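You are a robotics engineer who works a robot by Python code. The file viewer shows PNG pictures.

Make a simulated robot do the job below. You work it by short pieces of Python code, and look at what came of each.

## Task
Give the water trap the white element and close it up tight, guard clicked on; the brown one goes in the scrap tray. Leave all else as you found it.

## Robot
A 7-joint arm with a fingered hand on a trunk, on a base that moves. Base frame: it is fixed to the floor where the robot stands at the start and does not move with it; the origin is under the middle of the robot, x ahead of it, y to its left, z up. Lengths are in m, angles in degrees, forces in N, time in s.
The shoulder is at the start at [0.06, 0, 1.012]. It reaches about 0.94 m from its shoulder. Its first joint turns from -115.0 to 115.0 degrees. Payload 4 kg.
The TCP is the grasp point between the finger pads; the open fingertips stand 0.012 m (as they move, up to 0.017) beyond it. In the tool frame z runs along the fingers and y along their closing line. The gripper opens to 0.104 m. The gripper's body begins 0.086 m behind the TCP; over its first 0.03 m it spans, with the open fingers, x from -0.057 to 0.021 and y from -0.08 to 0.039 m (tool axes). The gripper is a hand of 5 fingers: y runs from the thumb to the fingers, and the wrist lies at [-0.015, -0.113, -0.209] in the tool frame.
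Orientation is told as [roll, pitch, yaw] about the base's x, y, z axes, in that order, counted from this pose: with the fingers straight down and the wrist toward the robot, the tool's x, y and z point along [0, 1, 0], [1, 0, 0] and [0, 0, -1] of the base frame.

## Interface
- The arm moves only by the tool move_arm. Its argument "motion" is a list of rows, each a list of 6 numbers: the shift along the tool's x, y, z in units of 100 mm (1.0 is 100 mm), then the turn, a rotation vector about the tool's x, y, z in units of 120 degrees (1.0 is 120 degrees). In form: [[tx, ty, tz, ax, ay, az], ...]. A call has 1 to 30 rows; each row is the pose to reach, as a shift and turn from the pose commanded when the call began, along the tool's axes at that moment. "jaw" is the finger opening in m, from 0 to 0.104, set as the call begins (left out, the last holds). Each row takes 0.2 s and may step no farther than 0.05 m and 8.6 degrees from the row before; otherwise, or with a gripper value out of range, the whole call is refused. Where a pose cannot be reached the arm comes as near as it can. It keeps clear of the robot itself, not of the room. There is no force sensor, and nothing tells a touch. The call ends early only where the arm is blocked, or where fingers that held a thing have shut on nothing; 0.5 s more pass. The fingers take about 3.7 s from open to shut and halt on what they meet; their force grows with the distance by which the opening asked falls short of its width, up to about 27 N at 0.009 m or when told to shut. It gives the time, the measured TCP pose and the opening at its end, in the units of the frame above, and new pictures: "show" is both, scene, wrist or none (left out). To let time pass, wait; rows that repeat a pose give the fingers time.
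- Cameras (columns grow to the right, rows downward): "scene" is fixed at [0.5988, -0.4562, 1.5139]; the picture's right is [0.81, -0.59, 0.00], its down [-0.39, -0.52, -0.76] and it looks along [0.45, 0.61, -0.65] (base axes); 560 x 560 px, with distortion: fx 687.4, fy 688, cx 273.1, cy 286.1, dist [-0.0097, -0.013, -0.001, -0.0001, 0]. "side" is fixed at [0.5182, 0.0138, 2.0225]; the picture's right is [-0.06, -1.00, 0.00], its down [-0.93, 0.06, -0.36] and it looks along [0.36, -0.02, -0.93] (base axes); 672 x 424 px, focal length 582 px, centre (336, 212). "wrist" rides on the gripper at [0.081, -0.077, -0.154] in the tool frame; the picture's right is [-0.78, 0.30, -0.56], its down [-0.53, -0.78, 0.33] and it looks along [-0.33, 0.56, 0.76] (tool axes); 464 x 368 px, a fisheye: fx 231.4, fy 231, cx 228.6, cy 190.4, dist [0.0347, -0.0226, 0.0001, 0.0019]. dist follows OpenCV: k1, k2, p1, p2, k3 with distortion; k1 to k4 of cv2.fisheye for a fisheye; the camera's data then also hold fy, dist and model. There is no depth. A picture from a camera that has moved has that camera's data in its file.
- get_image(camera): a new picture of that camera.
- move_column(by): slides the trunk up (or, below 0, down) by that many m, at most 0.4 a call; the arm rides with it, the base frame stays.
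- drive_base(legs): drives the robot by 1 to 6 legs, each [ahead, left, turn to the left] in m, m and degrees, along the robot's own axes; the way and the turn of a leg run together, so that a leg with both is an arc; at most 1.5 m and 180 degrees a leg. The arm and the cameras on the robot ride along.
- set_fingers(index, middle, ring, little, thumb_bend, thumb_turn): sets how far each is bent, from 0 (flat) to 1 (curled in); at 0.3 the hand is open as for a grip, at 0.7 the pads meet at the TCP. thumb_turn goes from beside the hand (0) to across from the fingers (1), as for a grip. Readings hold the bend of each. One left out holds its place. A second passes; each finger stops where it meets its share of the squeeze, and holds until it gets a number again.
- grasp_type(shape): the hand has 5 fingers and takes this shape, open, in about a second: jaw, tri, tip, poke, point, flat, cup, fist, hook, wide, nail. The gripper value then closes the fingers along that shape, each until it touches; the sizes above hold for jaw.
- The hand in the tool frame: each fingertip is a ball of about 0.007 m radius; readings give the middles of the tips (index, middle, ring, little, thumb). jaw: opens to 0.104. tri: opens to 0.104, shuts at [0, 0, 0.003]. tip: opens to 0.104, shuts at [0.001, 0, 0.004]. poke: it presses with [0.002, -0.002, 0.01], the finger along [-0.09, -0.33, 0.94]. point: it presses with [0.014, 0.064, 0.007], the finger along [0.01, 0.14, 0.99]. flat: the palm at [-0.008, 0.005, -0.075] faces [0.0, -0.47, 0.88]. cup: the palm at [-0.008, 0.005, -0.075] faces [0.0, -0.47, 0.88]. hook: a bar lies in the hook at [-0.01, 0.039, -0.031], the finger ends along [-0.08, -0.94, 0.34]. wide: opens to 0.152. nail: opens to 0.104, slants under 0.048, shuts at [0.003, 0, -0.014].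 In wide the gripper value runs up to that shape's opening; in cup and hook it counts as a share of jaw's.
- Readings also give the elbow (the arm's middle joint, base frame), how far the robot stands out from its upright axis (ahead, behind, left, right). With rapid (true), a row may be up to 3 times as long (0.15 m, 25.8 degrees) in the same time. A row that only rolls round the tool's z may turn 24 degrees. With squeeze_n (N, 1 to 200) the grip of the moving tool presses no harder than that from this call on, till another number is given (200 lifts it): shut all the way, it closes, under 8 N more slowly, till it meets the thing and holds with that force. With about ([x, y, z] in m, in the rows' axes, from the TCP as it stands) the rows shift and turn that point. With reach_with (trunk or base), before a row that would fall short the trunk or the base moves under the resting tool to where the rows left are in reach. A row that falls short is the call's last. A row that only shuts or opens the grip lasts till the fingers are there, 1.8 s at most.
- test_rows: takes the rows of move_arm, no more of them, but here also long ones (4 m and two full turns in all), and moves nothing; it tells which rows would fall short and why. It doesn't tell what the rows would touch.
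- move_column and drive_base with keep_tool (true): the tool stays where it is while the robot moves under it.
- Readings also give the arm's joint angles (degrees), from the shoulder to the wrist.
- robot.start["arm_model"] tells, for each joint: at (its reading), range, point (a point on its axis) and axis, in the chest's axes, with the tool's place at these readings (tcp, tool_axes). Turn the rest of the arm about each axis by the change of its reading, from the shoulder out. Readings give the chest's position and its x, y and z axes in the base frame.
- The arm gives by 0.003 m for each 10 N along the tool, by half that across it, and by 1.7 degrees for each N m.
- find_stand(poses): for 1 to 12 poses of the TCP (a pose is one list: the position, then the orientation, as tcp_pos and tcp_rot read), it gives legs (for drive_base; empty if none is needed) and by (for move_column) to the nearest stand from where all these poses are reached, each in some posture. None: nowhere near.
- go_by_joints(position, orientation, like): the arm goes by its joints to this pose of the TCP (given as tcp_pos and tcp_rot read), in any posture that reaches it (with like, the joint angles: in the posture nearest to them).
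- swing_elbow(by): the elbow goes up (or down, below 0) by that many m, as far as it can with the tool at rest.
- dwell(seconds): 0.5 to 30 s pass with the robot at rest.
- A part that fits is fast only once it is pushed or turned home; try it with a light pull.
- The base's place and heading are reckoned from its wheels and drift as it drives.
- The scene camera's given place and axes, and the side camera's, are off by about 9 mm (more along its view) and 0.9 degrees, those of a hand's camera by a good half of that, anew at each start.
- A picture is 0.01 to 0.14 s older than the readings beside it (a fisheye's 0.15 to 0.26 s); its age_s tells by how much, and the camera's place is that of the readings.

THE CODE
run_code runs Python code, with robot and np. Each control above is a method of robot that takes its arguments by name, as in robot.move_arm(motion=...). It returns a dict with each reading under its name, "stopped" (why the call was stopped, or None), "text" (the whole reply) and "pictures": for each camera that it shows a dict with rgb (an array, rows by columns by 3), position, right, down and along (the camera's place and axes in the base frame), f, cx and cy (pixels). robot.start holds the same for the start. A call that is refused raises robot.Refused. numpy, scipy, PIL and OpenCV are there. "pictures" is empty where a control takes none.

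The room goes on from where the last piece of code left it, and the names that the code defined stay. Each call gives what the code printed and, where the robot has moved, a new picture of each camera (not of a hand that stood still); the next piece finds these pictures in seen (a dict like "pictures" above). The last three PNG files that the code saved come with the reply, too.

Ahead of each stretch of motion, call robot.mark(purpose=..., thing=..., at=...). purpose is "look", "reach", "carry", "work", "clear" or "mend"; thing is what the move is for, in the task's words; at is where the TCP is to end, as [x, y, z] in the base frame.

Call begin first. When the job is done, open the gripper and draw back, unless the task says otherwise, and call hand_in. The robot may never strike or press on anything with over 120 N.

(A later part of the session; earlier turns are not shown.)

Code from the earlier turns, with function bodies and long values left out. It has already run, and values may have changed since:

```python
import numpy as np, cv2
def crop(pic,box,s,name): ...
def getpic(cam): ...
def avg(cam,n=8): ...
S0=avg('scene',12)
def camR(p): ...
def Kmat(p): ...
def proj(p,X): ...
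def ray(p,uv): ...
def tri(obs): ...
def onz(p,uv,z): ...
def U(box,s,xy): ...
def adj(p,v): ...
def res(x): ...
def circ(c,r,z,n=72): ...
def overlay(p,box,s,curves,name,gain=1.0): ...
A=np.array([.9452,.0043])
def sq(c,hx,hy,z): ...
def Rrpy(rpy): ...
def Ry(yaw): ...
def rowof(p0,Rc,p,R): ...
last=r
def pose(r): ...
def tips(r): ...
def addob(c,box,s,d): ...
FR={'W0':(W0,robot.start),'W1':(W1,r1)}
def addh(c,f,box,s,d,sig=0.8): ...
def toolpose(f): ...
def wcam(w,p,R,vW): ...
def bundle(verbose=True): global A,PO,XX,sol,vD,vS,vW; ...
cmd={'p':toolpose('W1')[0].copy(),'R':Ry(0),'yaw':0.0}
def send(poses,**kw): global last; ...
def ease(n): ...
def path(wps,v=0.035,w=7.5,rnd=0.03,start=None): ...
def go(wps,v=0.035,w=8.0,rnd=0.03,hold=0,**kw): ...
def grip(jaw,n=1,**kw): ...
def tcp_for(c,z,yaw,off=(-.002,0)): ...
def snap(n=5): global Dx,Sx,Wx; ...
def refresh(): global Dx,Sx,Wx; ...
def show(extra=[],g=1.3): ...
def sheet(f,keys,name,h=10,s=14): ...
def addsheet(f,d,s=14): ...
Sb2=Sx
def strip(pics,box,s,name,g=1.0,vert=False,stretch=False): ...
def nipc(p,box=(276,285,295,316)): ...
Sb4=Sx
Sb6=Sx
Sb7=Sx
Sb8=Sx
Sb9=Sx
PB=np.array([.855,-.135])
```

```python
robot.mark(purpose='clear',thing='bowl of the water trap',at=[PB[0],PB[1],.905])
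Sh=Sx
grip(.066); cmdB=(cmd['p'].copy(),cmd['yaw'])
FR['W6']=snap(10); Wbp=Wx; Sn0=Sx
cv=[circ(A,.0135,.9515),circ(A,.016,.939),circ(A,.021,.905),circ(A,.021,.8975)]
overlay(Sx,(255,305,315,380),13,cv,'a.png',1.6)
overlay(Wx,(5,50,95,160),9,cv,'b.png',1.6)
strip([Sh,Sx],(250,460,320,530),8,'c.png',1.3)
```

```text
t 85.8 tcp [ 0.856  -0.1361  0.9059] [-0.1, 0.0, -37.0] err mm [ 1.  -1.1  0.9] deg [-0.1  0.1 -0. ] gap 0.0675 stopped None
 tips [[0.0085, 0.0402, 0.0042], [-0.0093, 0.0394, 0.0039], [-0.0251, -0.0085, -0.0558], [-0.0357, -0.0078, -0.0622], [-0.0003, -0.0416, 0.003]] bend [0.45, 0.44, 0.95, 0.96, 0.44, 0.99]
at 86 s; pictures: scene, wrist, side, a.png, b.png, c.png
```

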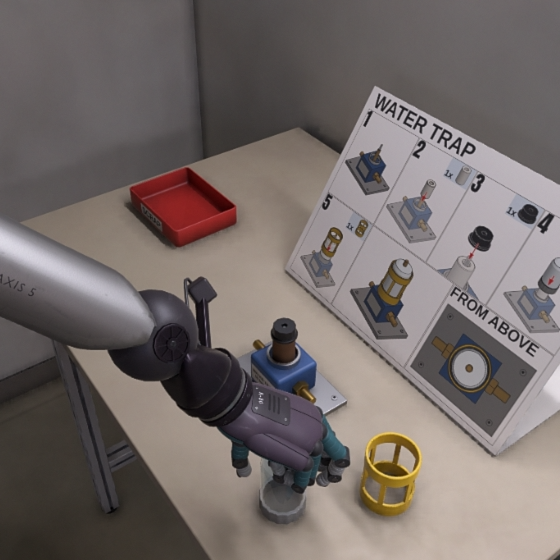

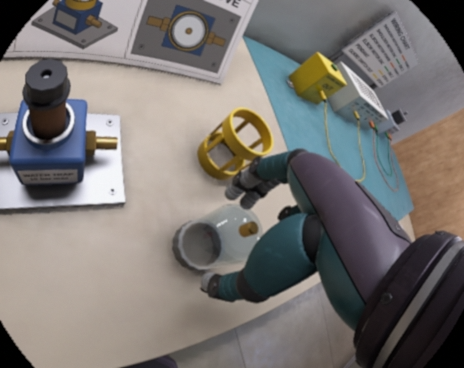

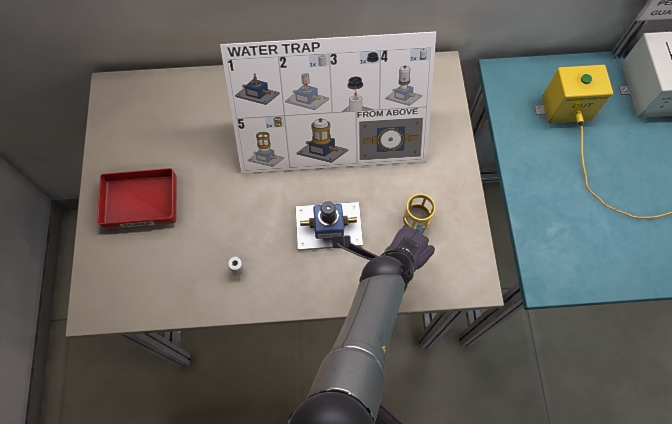

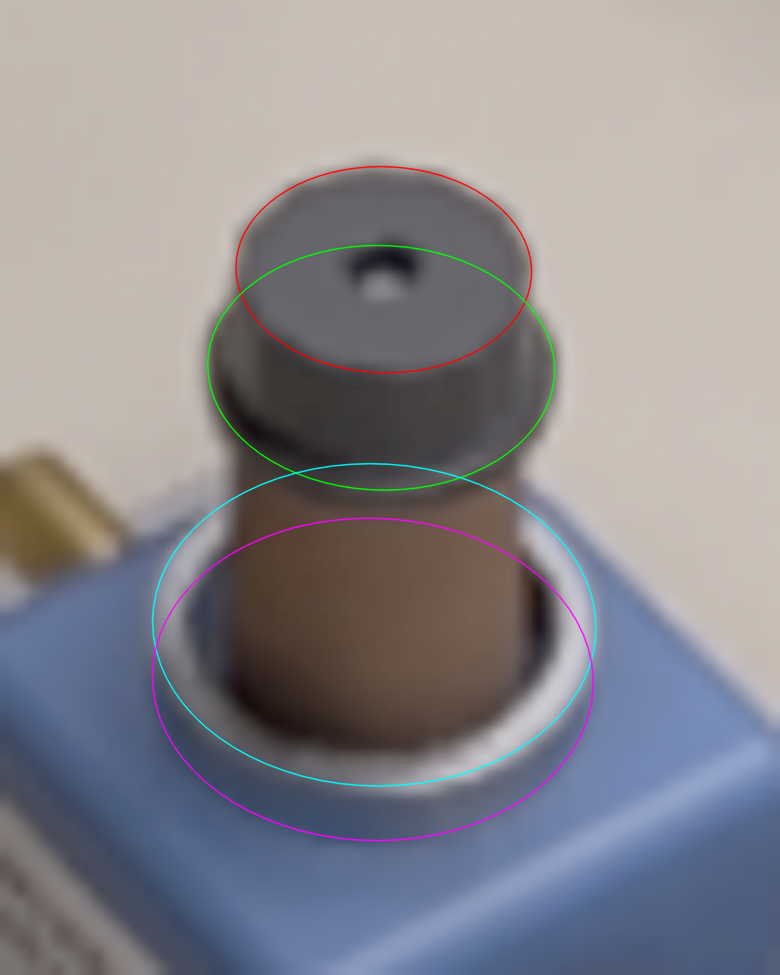

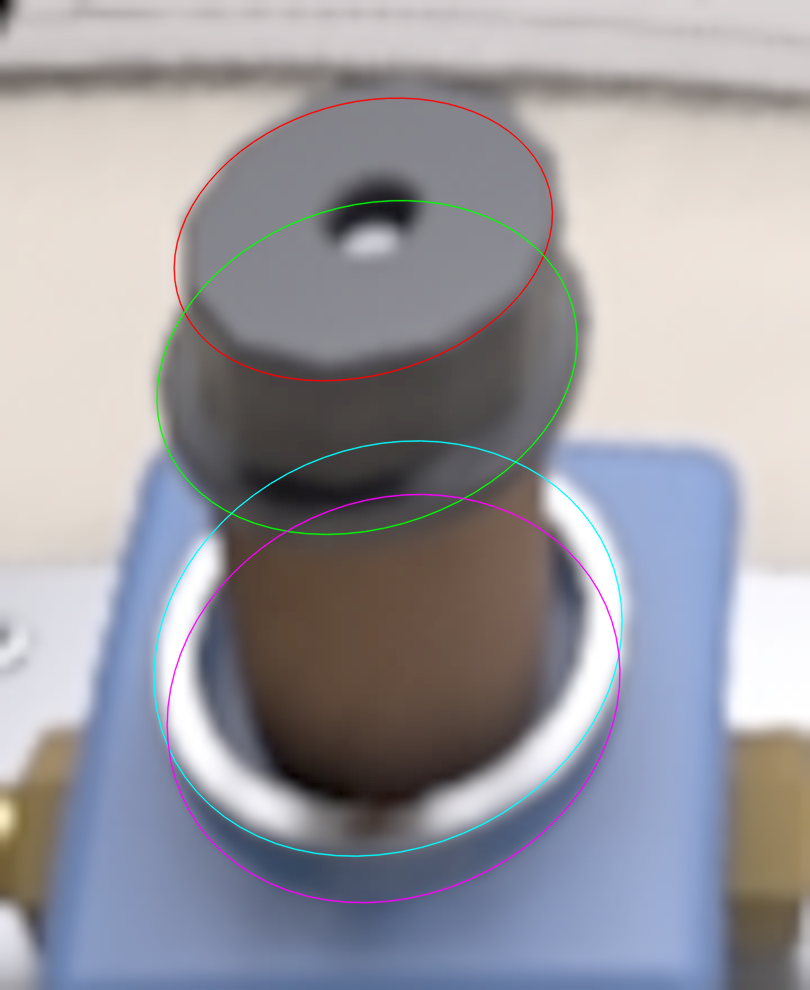

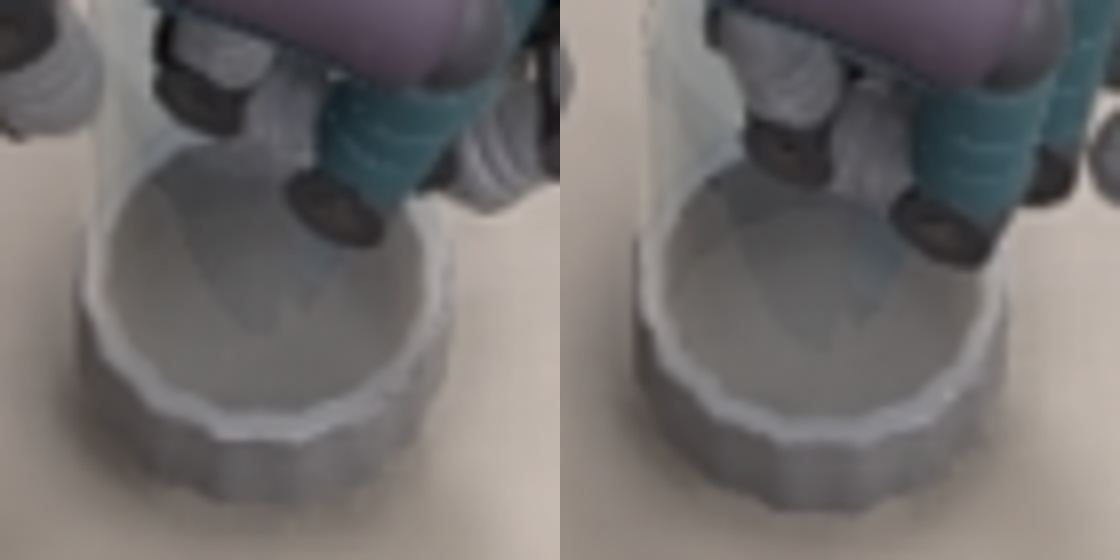

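```python
robot.mark(purpose='reach',thing='black nut of the water trap',at=[A[0],A[1],.950])
go([[PB[0],PB[1],.965,-40],[PB[0]+.02,PB[1]+.03,1.005,-65],[A[0],A[1]+.0005,.995,-120],[A[0],A[1]+.0005,.972,-125]],v=.03,rnd=.03)
go([[A[0],A[1]+.0005,.950,-125]],v=.008,jaw=.042)
snap();show([circ(A,.0135,.9518)])
```

```text
t 89.6 tcp [0.9561 0.0006 0.9712] [0.1, 0.0, -125.2] err mm [ 0.5 -0.7 -0.8] deg [-0.1 -0.1 -0.2] gap 0.0674 stopped None
t 90.9 tcp [ 0.9567 -0.      0.9494] [0.2, 0.0, -125.3] err mm [ 1.1 -1.3 -0.6] deg [-0.1 -0.2 -0.3] gap 0.0403 stopped None
scene box (215, 270)
at 91 s; pictures: scene, wrist, side, a.png, b.png
```

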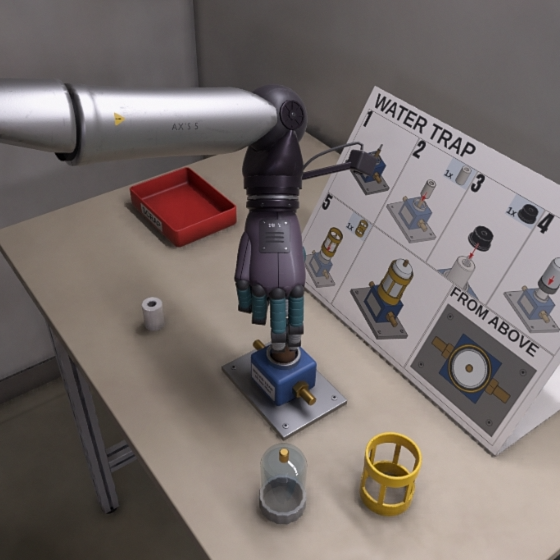

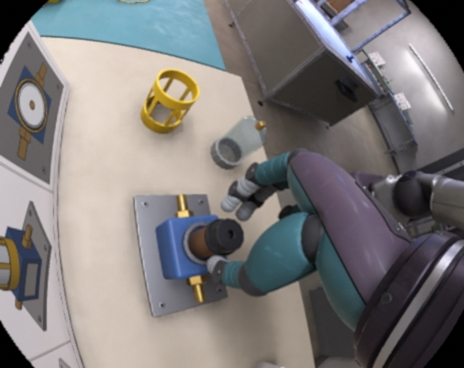

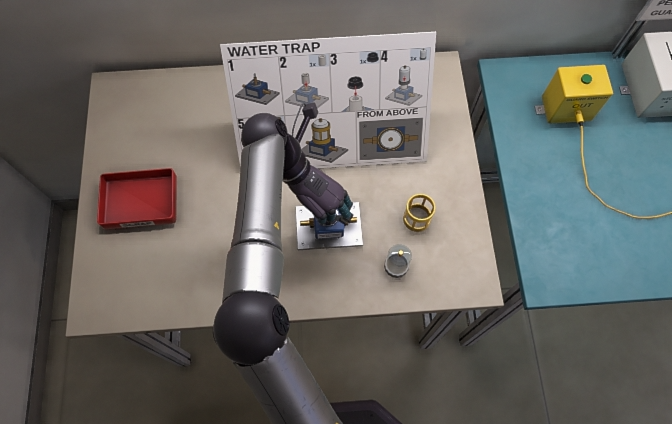

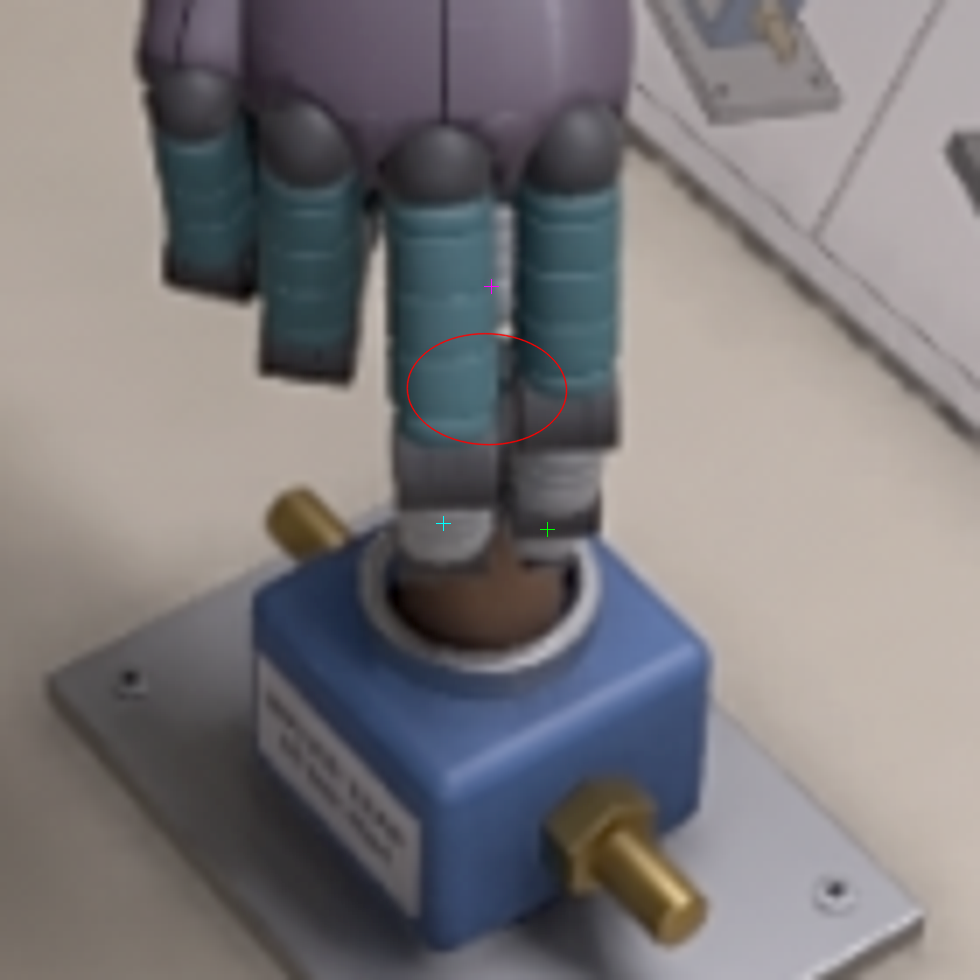

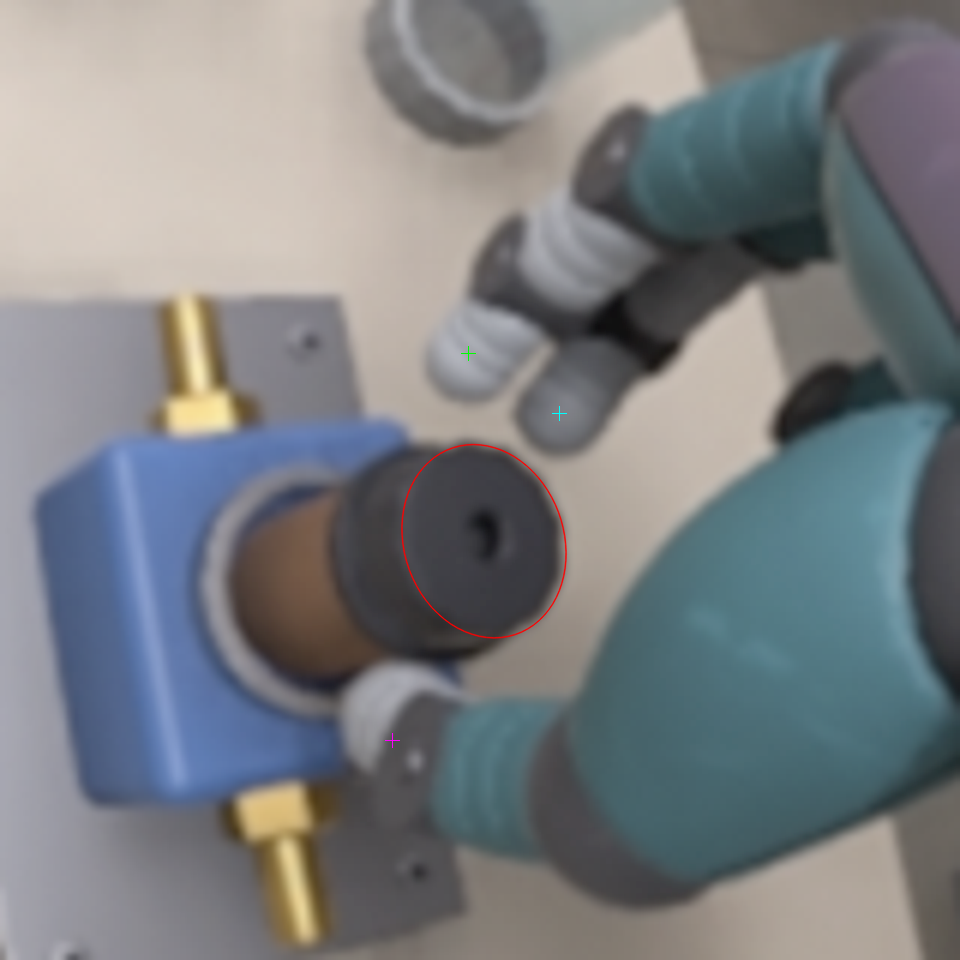

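```python
Sparked=Sx;Dparked=Dx;Wparked=Wx
AC=A+np.array([-.0004,.0006])   # commanded place of the axis
robot.mark(purpose='work',thing='black nut of the water trap',at=[A[0],A[1],.951])
go([[AC[0],AC[1],.9503,-125]],jaw=0.0,hold=6,squeeze_n=22); print(last['fingertips'])
snap();Wn0=Wx
go([[AC[0],AC[1],.951,-37]],w=14); print(last['fingertips'])
snap();show([circ(A,.0135,.9518)]);Wn1=Wx;Sn1=Sx
strip([Wn0,Wn1],(195,195,265,275),9,'c.png',1.8)
```

```text
t 93.8 tcp [0.9558 0.0005 0.9495] [0.1, -0.2, -125.4] err mm [ 0.6 -0.9 -0.8] deg [-0.2  0.  -0.4] gap 0.0194 stopped None
[[0.0101, 0.0166, 0.0048], [-0.0085, 0.0187, 0.0043], [-0.0251, -0.004, -0.0657], [-0.0364, -0.0055, -0.0696], [0.0003, -0.0185, 0.0032]]
t 96.2 tcp [0.9559 0.0008 0.9492] [-0.2, 0.0, -37.2] err mm [ 0.7 -0.6 -1.8] deg [-0.2  0.1 -0.2] gap 0.0182 stopped None
[[0.0098, 0.0146, 0.0039], [-0.01, 0.0174, 0.004], [-0.0251, -0.004, -0.0657], [-0.0364, -0.0055, -0.0696], [0.0003, -0.0185, 0.0032]]
scene box (214, 270)
at 96 s; pictures: scene, wrist, side, a.png, b.png, c.png
```

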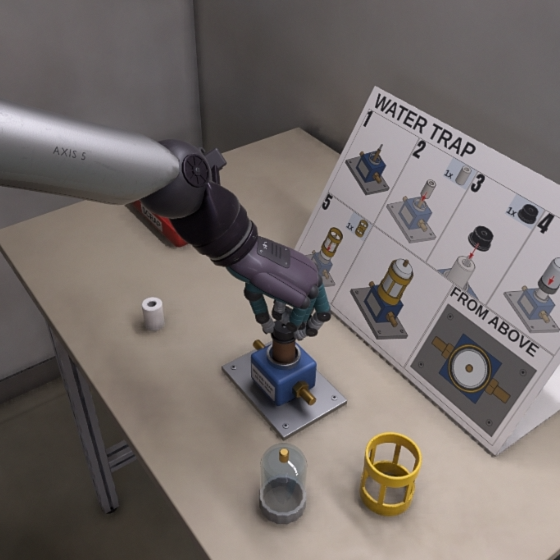

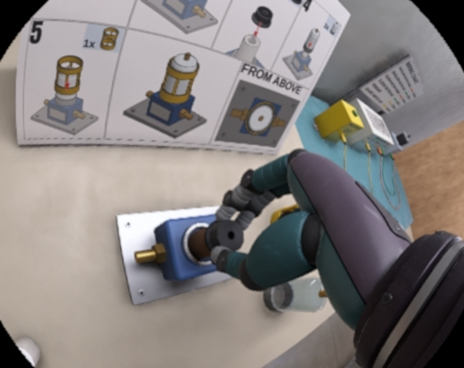

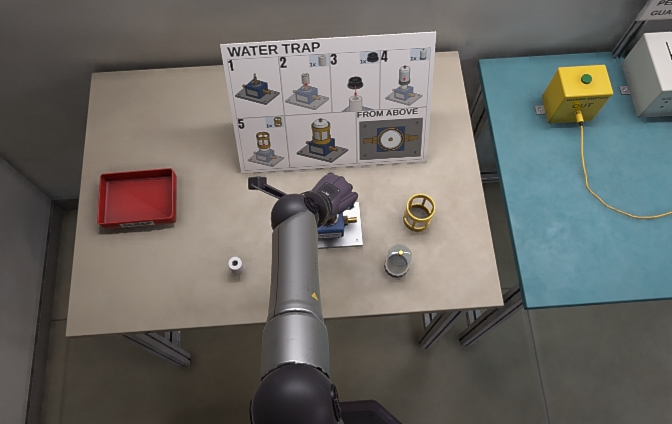

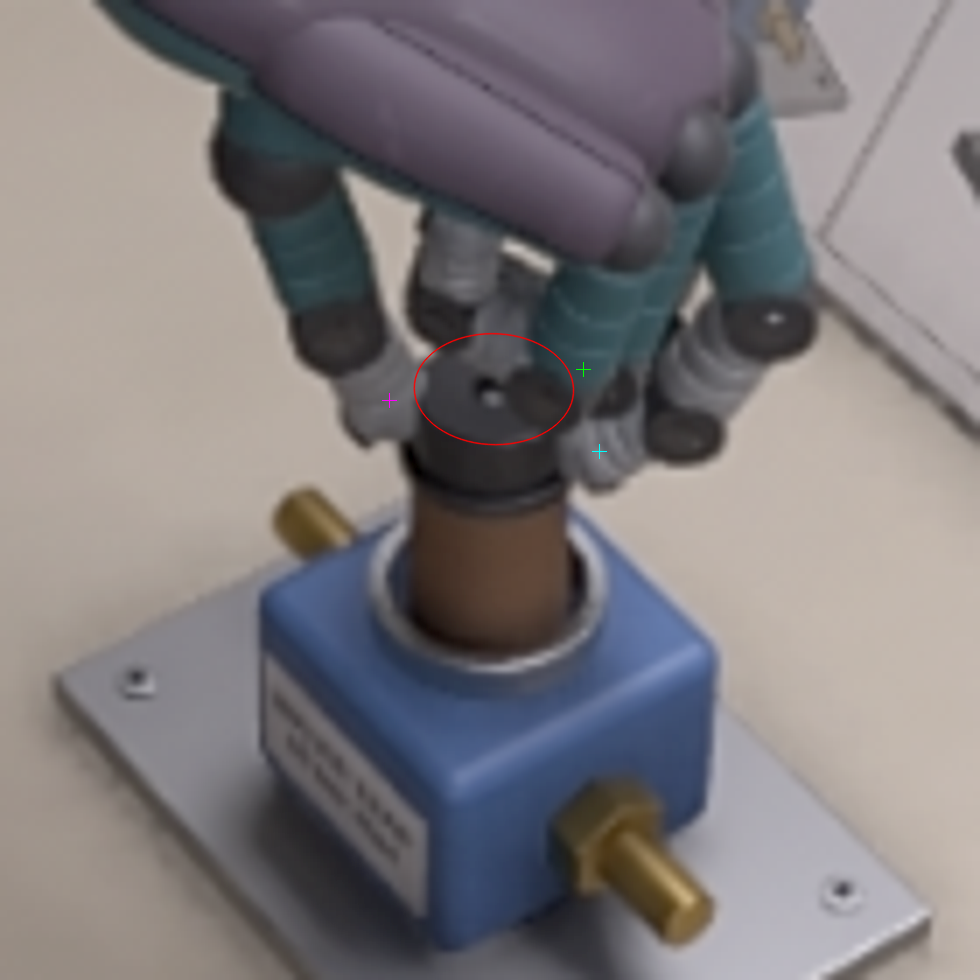

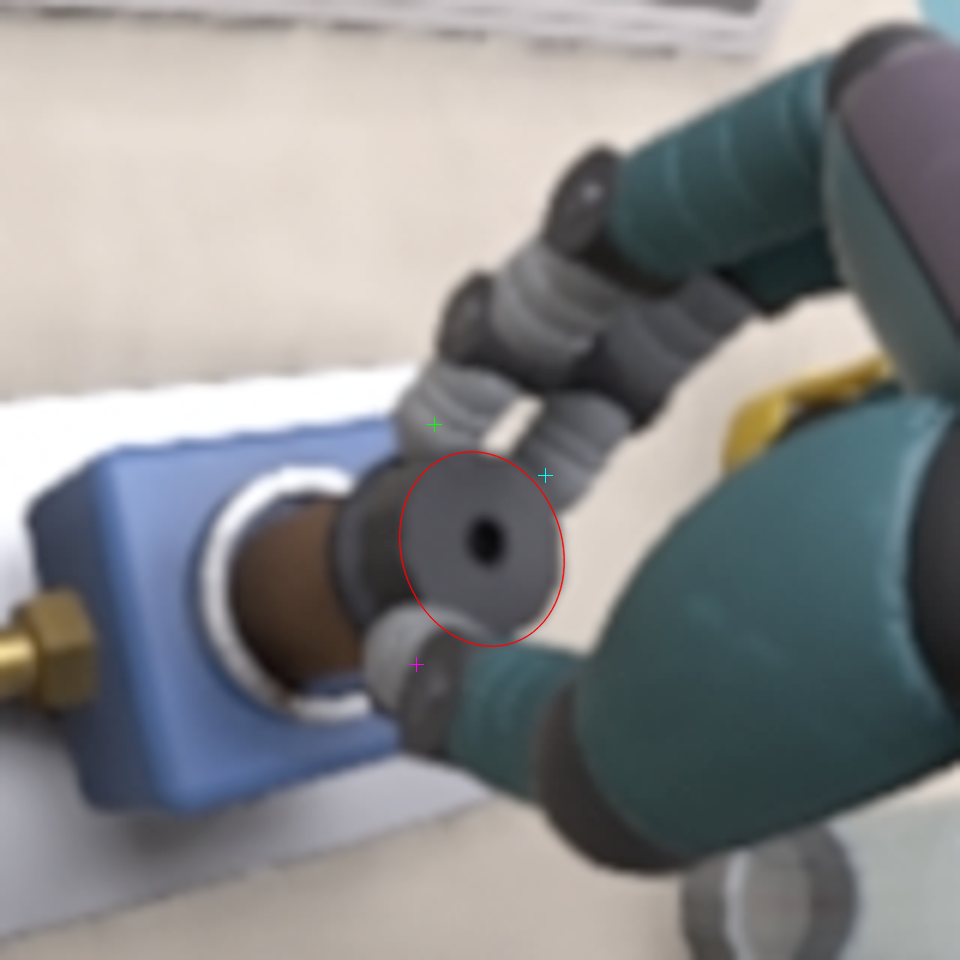

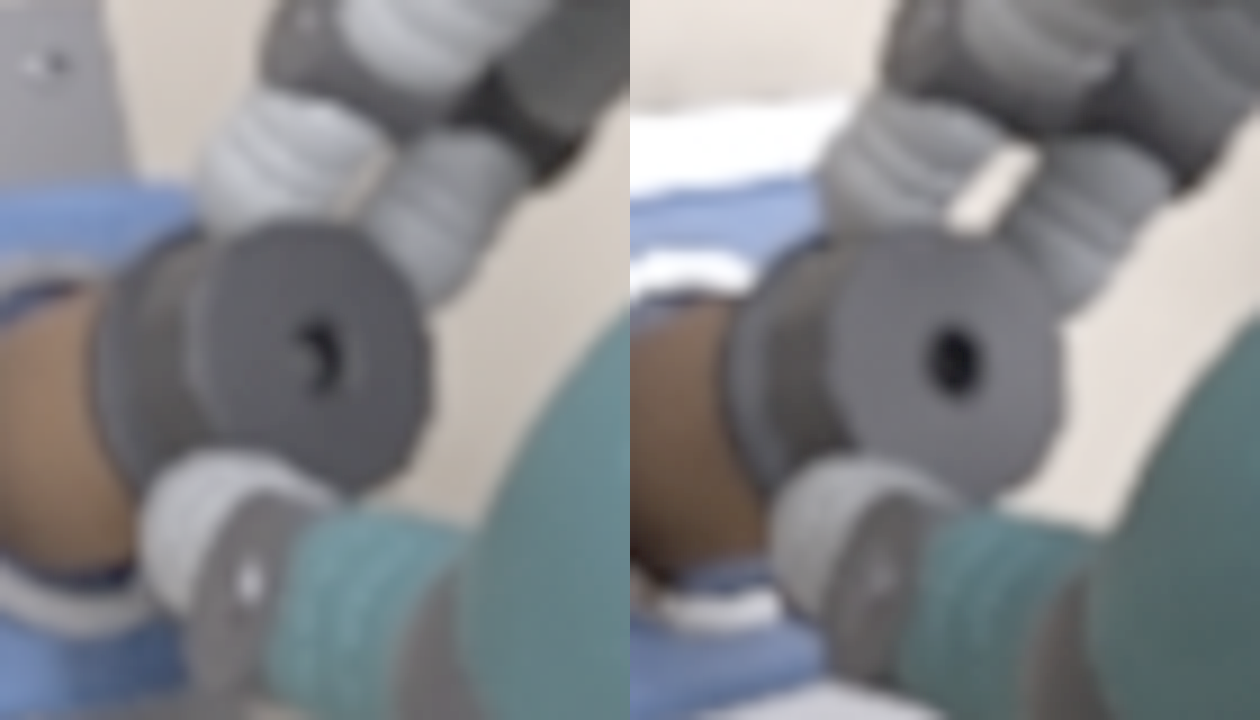

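```python
robot.mark(purpose='work',thing='black nut of the water trap',at=[A[0],A[1],.953])
go([[AC[0],AC[1],.9532,130]],w=14); print(last['fingertips'])
snap();Sn2=Sx;Wn2=Wx
strip([Sn0,Sn2],(262,308,308,362),14,'a.png',1.6)
strip([Wn1,Wn2],(195,195,265,275),9,'c.png',1.8)
```

```text
t 99.7 tcp [0.955  0.0003 0.9502] [0.0, -0.2, 129.5] err mm [-0.2 -1.1 -3. ] deg [ 0.2  0.1 -0.5] gap 0.0189 stopped None
[[0.0105, 0.0161, 0.0047], [-0.0096, 0.0181, 0.0038], [-0.0251, -0.004, -0.0657], [-0.0364, -0.0055, -0.0696], [0.0012, -0.0177, 0.0028]]
at 100 s; pictures: scene, wrist, side, a.png, c.png
```

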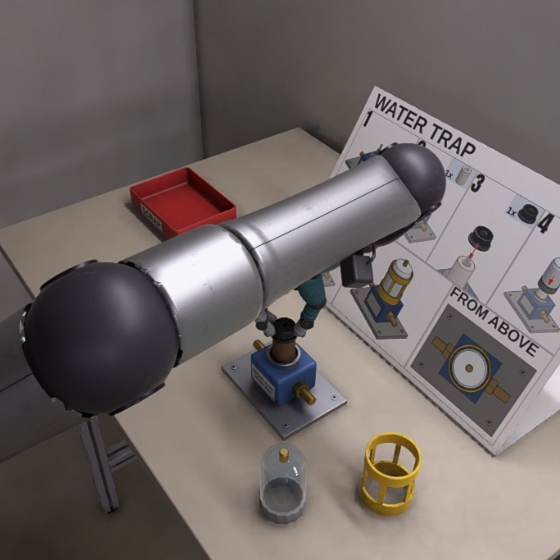

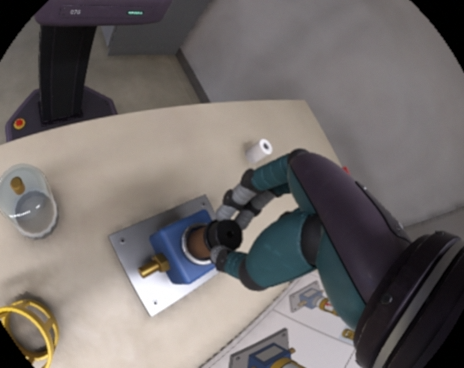

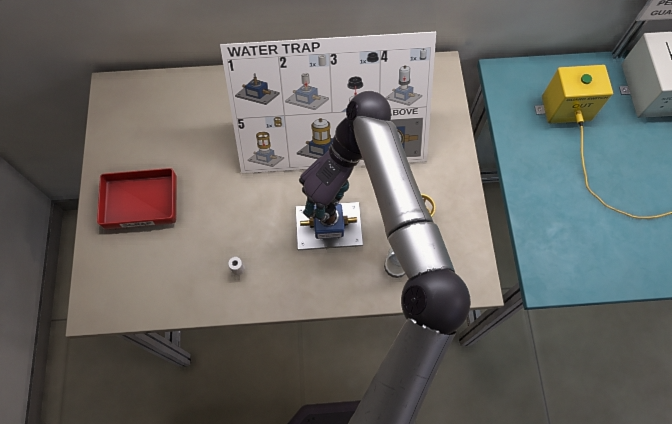

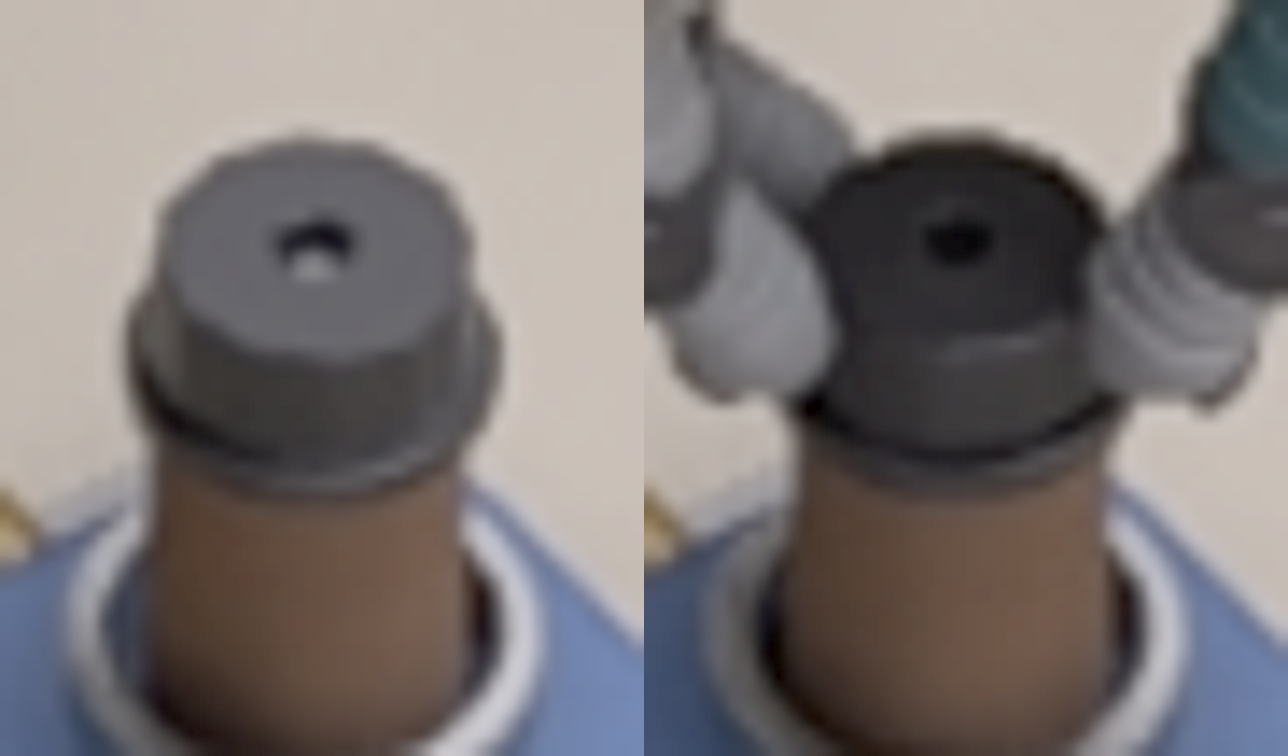

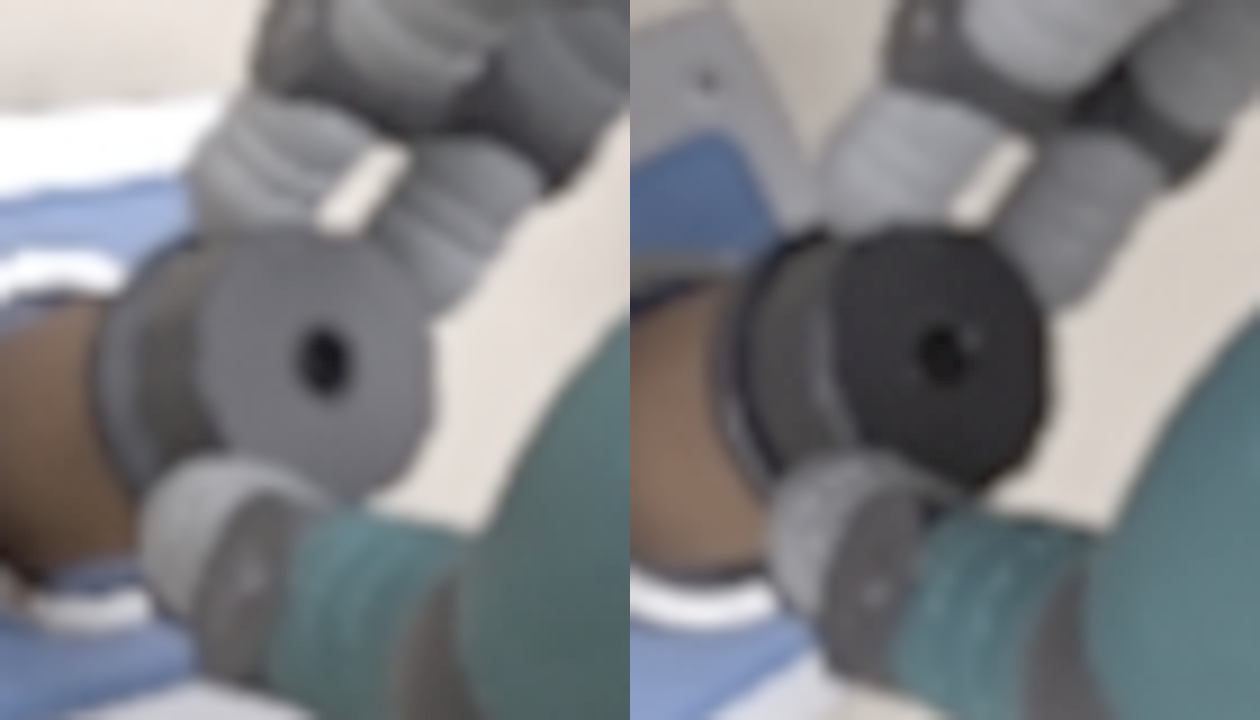

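```python
print(last['elbow'],last['joint angles'])
def edge(p,y0=336,y1=350):
    a=p['rgb'][y0:y1,281:288].astype(float).mean(1); return (a[:,0]-a[:,2]).round(0)
def rise(p):
    def e(p):
        d=edge(p,332,349); ref=d[-3:].mean(); return np.clip(d/ref,0,1).sum()
    return (e(p)-e(Sn0))/.6
print(edge(Sn0),edge(Sn2),rise(Sn2))
def regrip(z,y0,y1,op,**kw):
    go([[AC[0],AC[1],z,y0]],v=.005,jaw=op,hold=4)
    go([[AC[0],AC[1],z,y1]],w=22)
    grip(0.0,**kw)
robot.mark(purpose='work',thing='black nut of the water trap',at=[A[0],A[1],.954])
regrip(.951,130,-125,.040)
go([[AC[0],AC[1],.954,130]],w=14); print(last['fingertips'],last['elbow'],last['joint angles'])
snap();Sn3=Sx;print(edge(Sx),rise(Sx))
strip([Sn0,Sn2,Sn3],(262,308,308,362),10,'a.png',1.6)
```

```text
[0.6921, -0.1401, 1.1987] [28.4, 58.1, 51.5, 53.0, -9.3, 102.0, -117.5]
[ 3.  3.  2.  1. -0. -1.  2.  9. 18. 26. 29. 30. 30. 30.] [ 1.  1.  1. -0. -0. -0.  4. 12. 22. 28. 30. 30. 30. 30.] 0.1622971285892631
t 101.3 tcp [ 0.9564 -0.0002  0.9514] [0.1, -0.1, 129.7] err mm [ 1.2 -1.6  0.4] deg [ 0.   0.1 -0.3] gap 0.0408 stopped None
t 105.2 tcp [0.9557 0.0018 0.9503] [0.0, -0.1, -125.2] err mm [ 0.5  0.4 -0.7] deg [-0.1  0.1 -0.2] gap 0.0408 stopped None
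t 107.0 tcp [0.9546 0.0009 0.9514] [-0.1, 0.0, -125.2] err mm [-0.6 -0.5  0.4] deg [ 0.1  0.1 -0.2] gap 0.0184 stopped None
 tips [[0.0097, 0.0162, 0.0045], [-0.0104, 0.015, 0.0034], [-0.0252, -0.007, -0.0609], [-0.0362, -0.0081, -0.067], [-0.0004, -0.0181, 0.0031]] bend [0.63, 0.64, 0.99, 1.0, 0.61, 1.0]
t 112.2 tcp [0.9552 0.0003 0.9527] [-0.3, -0.2, 129.7] err mm [-0.  -1.1 -1.3] deg [ 0.3 -0.1 -0.3] gap 0.0161 stopped None
[[0.0089, 0.015, 0.0042], [-0.0104, 0.015, 0.0034], [-0.0251, -0.0039, -0.0652], [-0.037, -0.0069, -0.0696], [0.0002, -0.0184, 0.0023]] [0.6908, -0.1342, 1.2026] [27.8, 57.3, 49.5, 53.0, -7.6, 101.9, -118.4]
[ 1.  0. -0. -1. -1.  2.  8. 18. 26. 29. 30. 31. 31. 31.] 0.8023937469467517
at 112 s; pictures: scene, wrist, side, a.png
```

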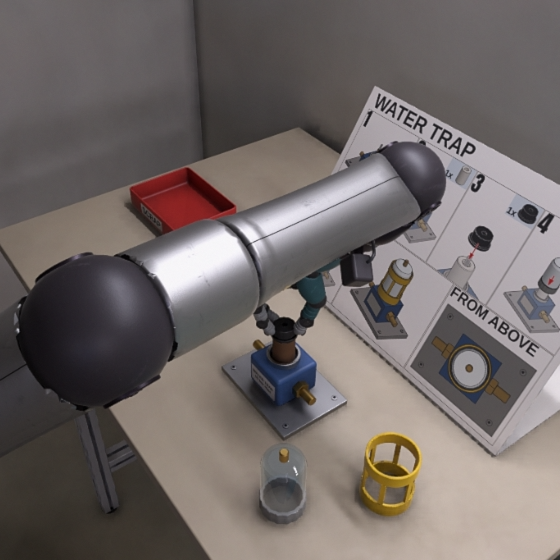

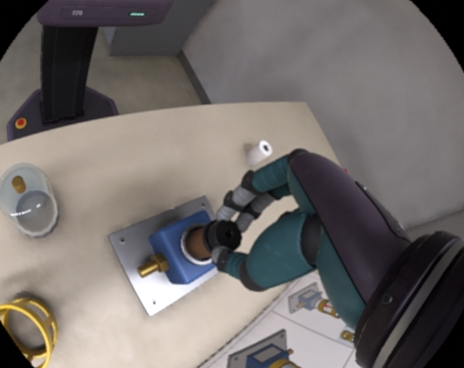

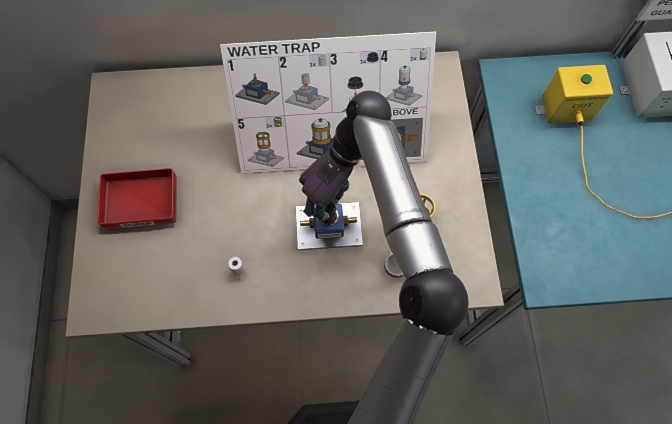

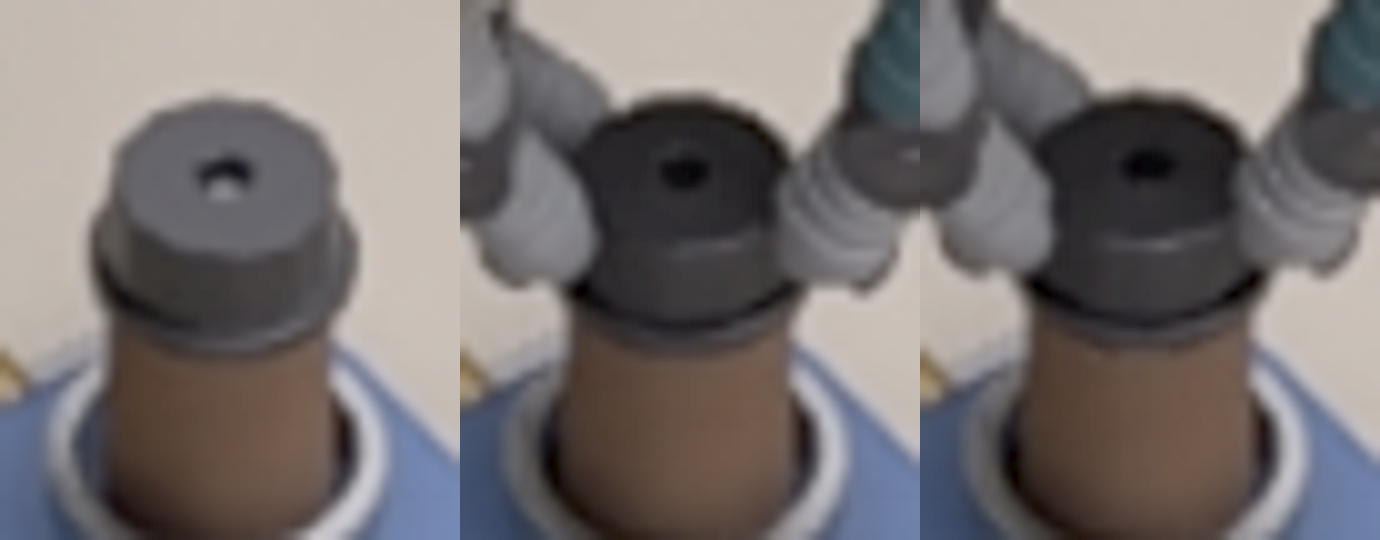

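```python
def cross(p):
    d=edge(p,330,349); h=d[-3:].mean()/2; i=np.where(d<h)[0][-1]; return 330+i+(h-d[i])/(d[i+1]-d[i])
def rise(p): return (cross(Sn0)-cross(p))/.62
print(rise(Sn2),rise(Sn3))
tot=510; free=False
for k in range(2):
    z=.9503+tot/360*.001
    robot.mark(purpose='work',thing='black nut of the water trap',at=[A[0],A[1],z+.003])
    regrip(z,130,-125,.040); zg=z; totg=tot
    for y,dz in((-10,.0028),(130,.0032)):
        tot+=y-cmd['yaw']; go([[AC[0],AC[1],z+dz,y]],w=14); snap(); h=rise(Sx); print(tot,'rise',h,'expected',tot/360)
        if h>tot/360+1.1: free=True;break
    if free: break
print(free,last['fingertips'])
strip([Sn0,Sn3,Sx],(262,308,308,362),10,'a.png',1.6)
```

```text
0.5615292712066791 1.4755077658303288
t 113.8 tcp [0.9564 0.0008 0.9502] [0.2, 0.1, 129.7] err mm [ 1.2 -0.6 -1.5] deg [-0.2  0.1 -0.3] gap 0.0384 stopped None
t 117.7 tcp [0.9568 0.002  0.9517] [-0.1, 0.1, -125.3] err mm [ 1.6  0.6 -0. ] deg [ 0.1  0.  -0.3] gap 0.0384 stopped None
t 119.3 tcp [ 0.9549 -0.0003  0.9523] [0.0, -0.1, -125.1] err mm [-0.3 -1.7  0.6] deg [-0.1  0.1 -0.1] gap 0.0174 stopped None
 tips [[0.0095, 0.0152, 0.0041], [-0.0085, 0.0175, 0.0041], [-0.0248, -0.0067, -0.0606], [-0.0357, -0.0072, -0.0674], [-0.0003, -0.0182, 0.003]] bend [0.63, 0.62, 0.99, 1.0, 0.63, 1.0]
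t 122.1 tcp [0.9546 0.0015 0.9526] [-0.2, 0.4, -10.0] err mm [-0.6  0.1 -1.9] deg [-0.1  0.4  0. ] gap 0.0167 stopped None
625.0 rise 1.5023894862605036 expected 1.7361111111111112
t 125.1 tcp [ 0.9544 -0.0011  0.9532] [0.1, -0.1, 129.6] err mm [-0.8 -2.5 -1.7] deg [ 0.   0.1 -0.4] gap 0.0165 stopped None
765.0 rise 1.394862604539988 expected 2.125
t 126.6 tcp [0.955  0.0015 0.9526] [0.1, 0.1, 129.7] err mm [-0.2  0.1  0.2] deg [-0.1  0.  -0.3] gap 0.0412 stopped None
t 130.5 tcp [0.9557 0.0023 0.9513] [-0.1, -0.1, -125.0] err mm [ 0.5  0.9 -1.1] deg [-0.   0.1 -0. ] gap 0.0412 stopped None
t 132.3 tcp [0.9566 0.0012 0.9527] [-0.1, -0.4, -125.0] err mm [ 1.4 -0.2  0.3] deg [-0.3  0.3 -0. ] gap 0.0196 stopped None
 tips [[0.0092, 0.0162, 0.0038], [-0.0089, 0.0185, 0.0046], [-0.0252, -0.0073, -0.0604], [-0.036, -0.0077, -0.0668], [-0.0001, -0.0179, 0.0029]] bend [0.63, 0.61, 0.98, 1.0, 0.61, 1.0]
t 135.0 tcp [0.9547 0.0014 0.9531] [-0.3, -0.1, -10.0] err mm [-0.5  0.  -2.1] deg [-0.3 -0.  -0. ] gap 0.0187 stopped None
880.0 rise 1.6099163679809276 expected 2.4444444444444446
t 138.1 tcp [ 0.9544 -0.0014  0.9537] [-0.4, -0.2, 129.8] err mm [-0.8 -2.8 -1.9] deg [ 0.4 -0.2 -0.2] gap 0.0191 stopped None
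1020.0 rise 1.8518518518518587 expected 2.8333333333333335
False [[0.0087, 0.0159, 0.0029], [-0.0096, 0.0182, 0.0039], [-0.025, -0.0053, -0.0647], [-0.0368, -0.0066, -0.0697], [-0.0016, -0.0176, 0.0019]]
at 138 s; pictures: scene, wrist, side, a.png
```

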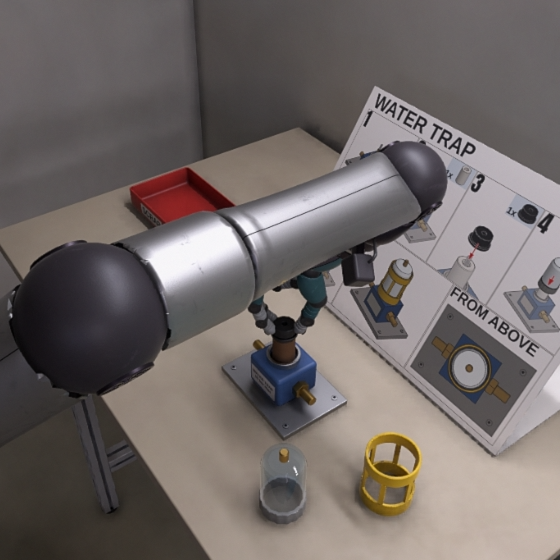

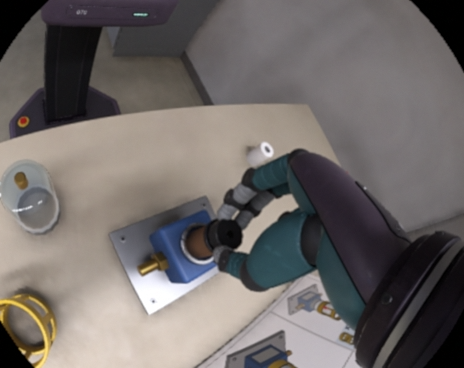

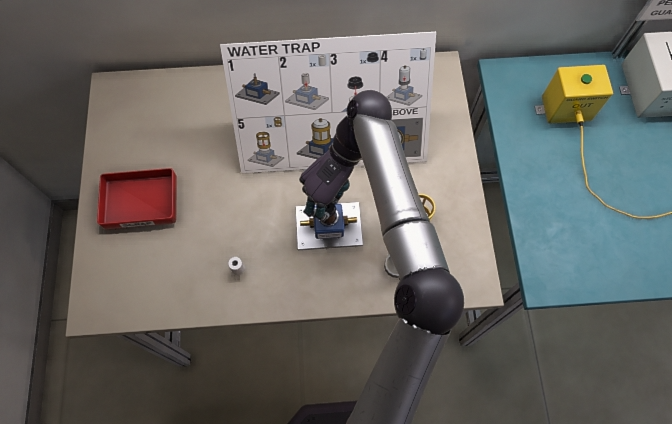

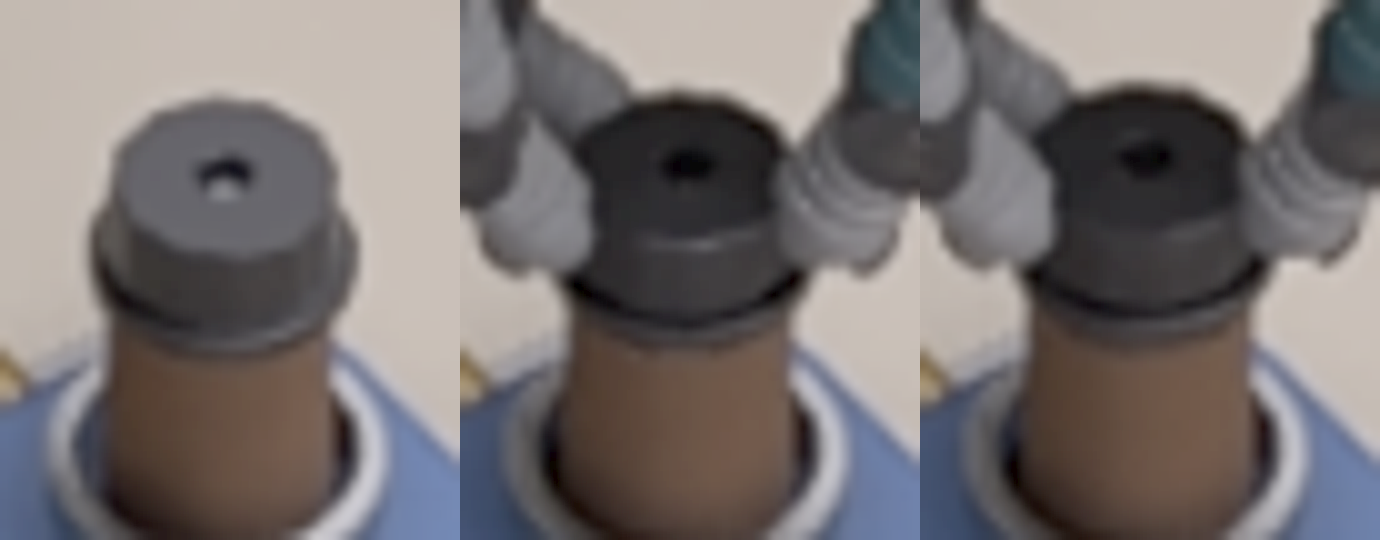

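```python
Sn4=Sx
def topedge(p):
    d=p['rgb'][305:322,281:288].astype(float).mean((1,2)); h=(d[3:6].mean()+d[-2:].mean())/2
    i=np.where(d>h)[0][-1]; return 305+i+(h-d[i])/(d[i+1]-d[i])
print([(topedge(Sn0)-topedge(p))/.61 for p in (Sn2,Sn3,Sn4)])
```

```text
[np.float64(0.6969322018175985), np.float64(1.202599847391173), np.float64(2.6168318253410905)]
at 138 s; pictures: none, as the robot has not moved
```

```python
zg=.9528
robot.mark(purpose='work',thing='black nut of the water trap',at=[A[0],A[1],zg+.0035])
regrip(zg,130,-125,.040)
snap();Wn5=Wx
go([[AC[0],AC[1],zg+.0035,-10]],w=14); snap(); print(last['fingertips']); Sn5=Sx
strip([Sn0,Sn4,Sx],(262,308,308,362),10,'a.png',1.6)
strip([Wn5,Wx],(185,195,265,275),8,'c.png',1.8)
```

```text
t 139.6 tcp [ 0.9553 -0.0013  0.9516] [0.1, 0.0, 129.9] err mm [ 0.1 -2.7 -1.2] deg [-0.1  0.1 -0.1] gap 0.0398 stopped None
t 143.5 tcp [0.9549 0.0007 0.9525] [0.0, 0.0, -125.2] err mm [-0.3 -0.7 -0.3] deg [ 0.   0.  -0.2] gap 0.0395 stopped None
t 145.1 tcp [0.9546 0.0007 0.9527] [-0.1, -0.4, -125.1] err mm [-0.6 -0.7 -0.1] deg [-0.3  0.3 -0.1] gap 0.0184 stopped None
 tips [[0.0098, 0.0166, 0.004], [-0.0085, 0.0179, 0.0043], [-0.0246, -0.0065, -0.0613], [-0.0364, -0.0083, -0.0673], [-0.0006, -0.0185, 0.0036]] bend [0.63, 0.61, 0.99, 1.0, 0.62, 1.0]
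t 147.9 tcp [0.9558 0.0003 0.9528] [0.0, 0.1, -10.1] err mm [ 0.6 -1.1 -3.5] deg [ 0.   0.1 -0.1] gap 0.0179 stopped None
[[0.0098, 0.0166, 0.004], [-0.0088, 0.0181, 0.004], [-0.0253, -0.004, -0.0659], [-0.0368, -0.0062, -0.071], [0.0009, -0.018, 0.0023]]
at 148 s; pictures: scene, wrist, side, a.png, c.png
```

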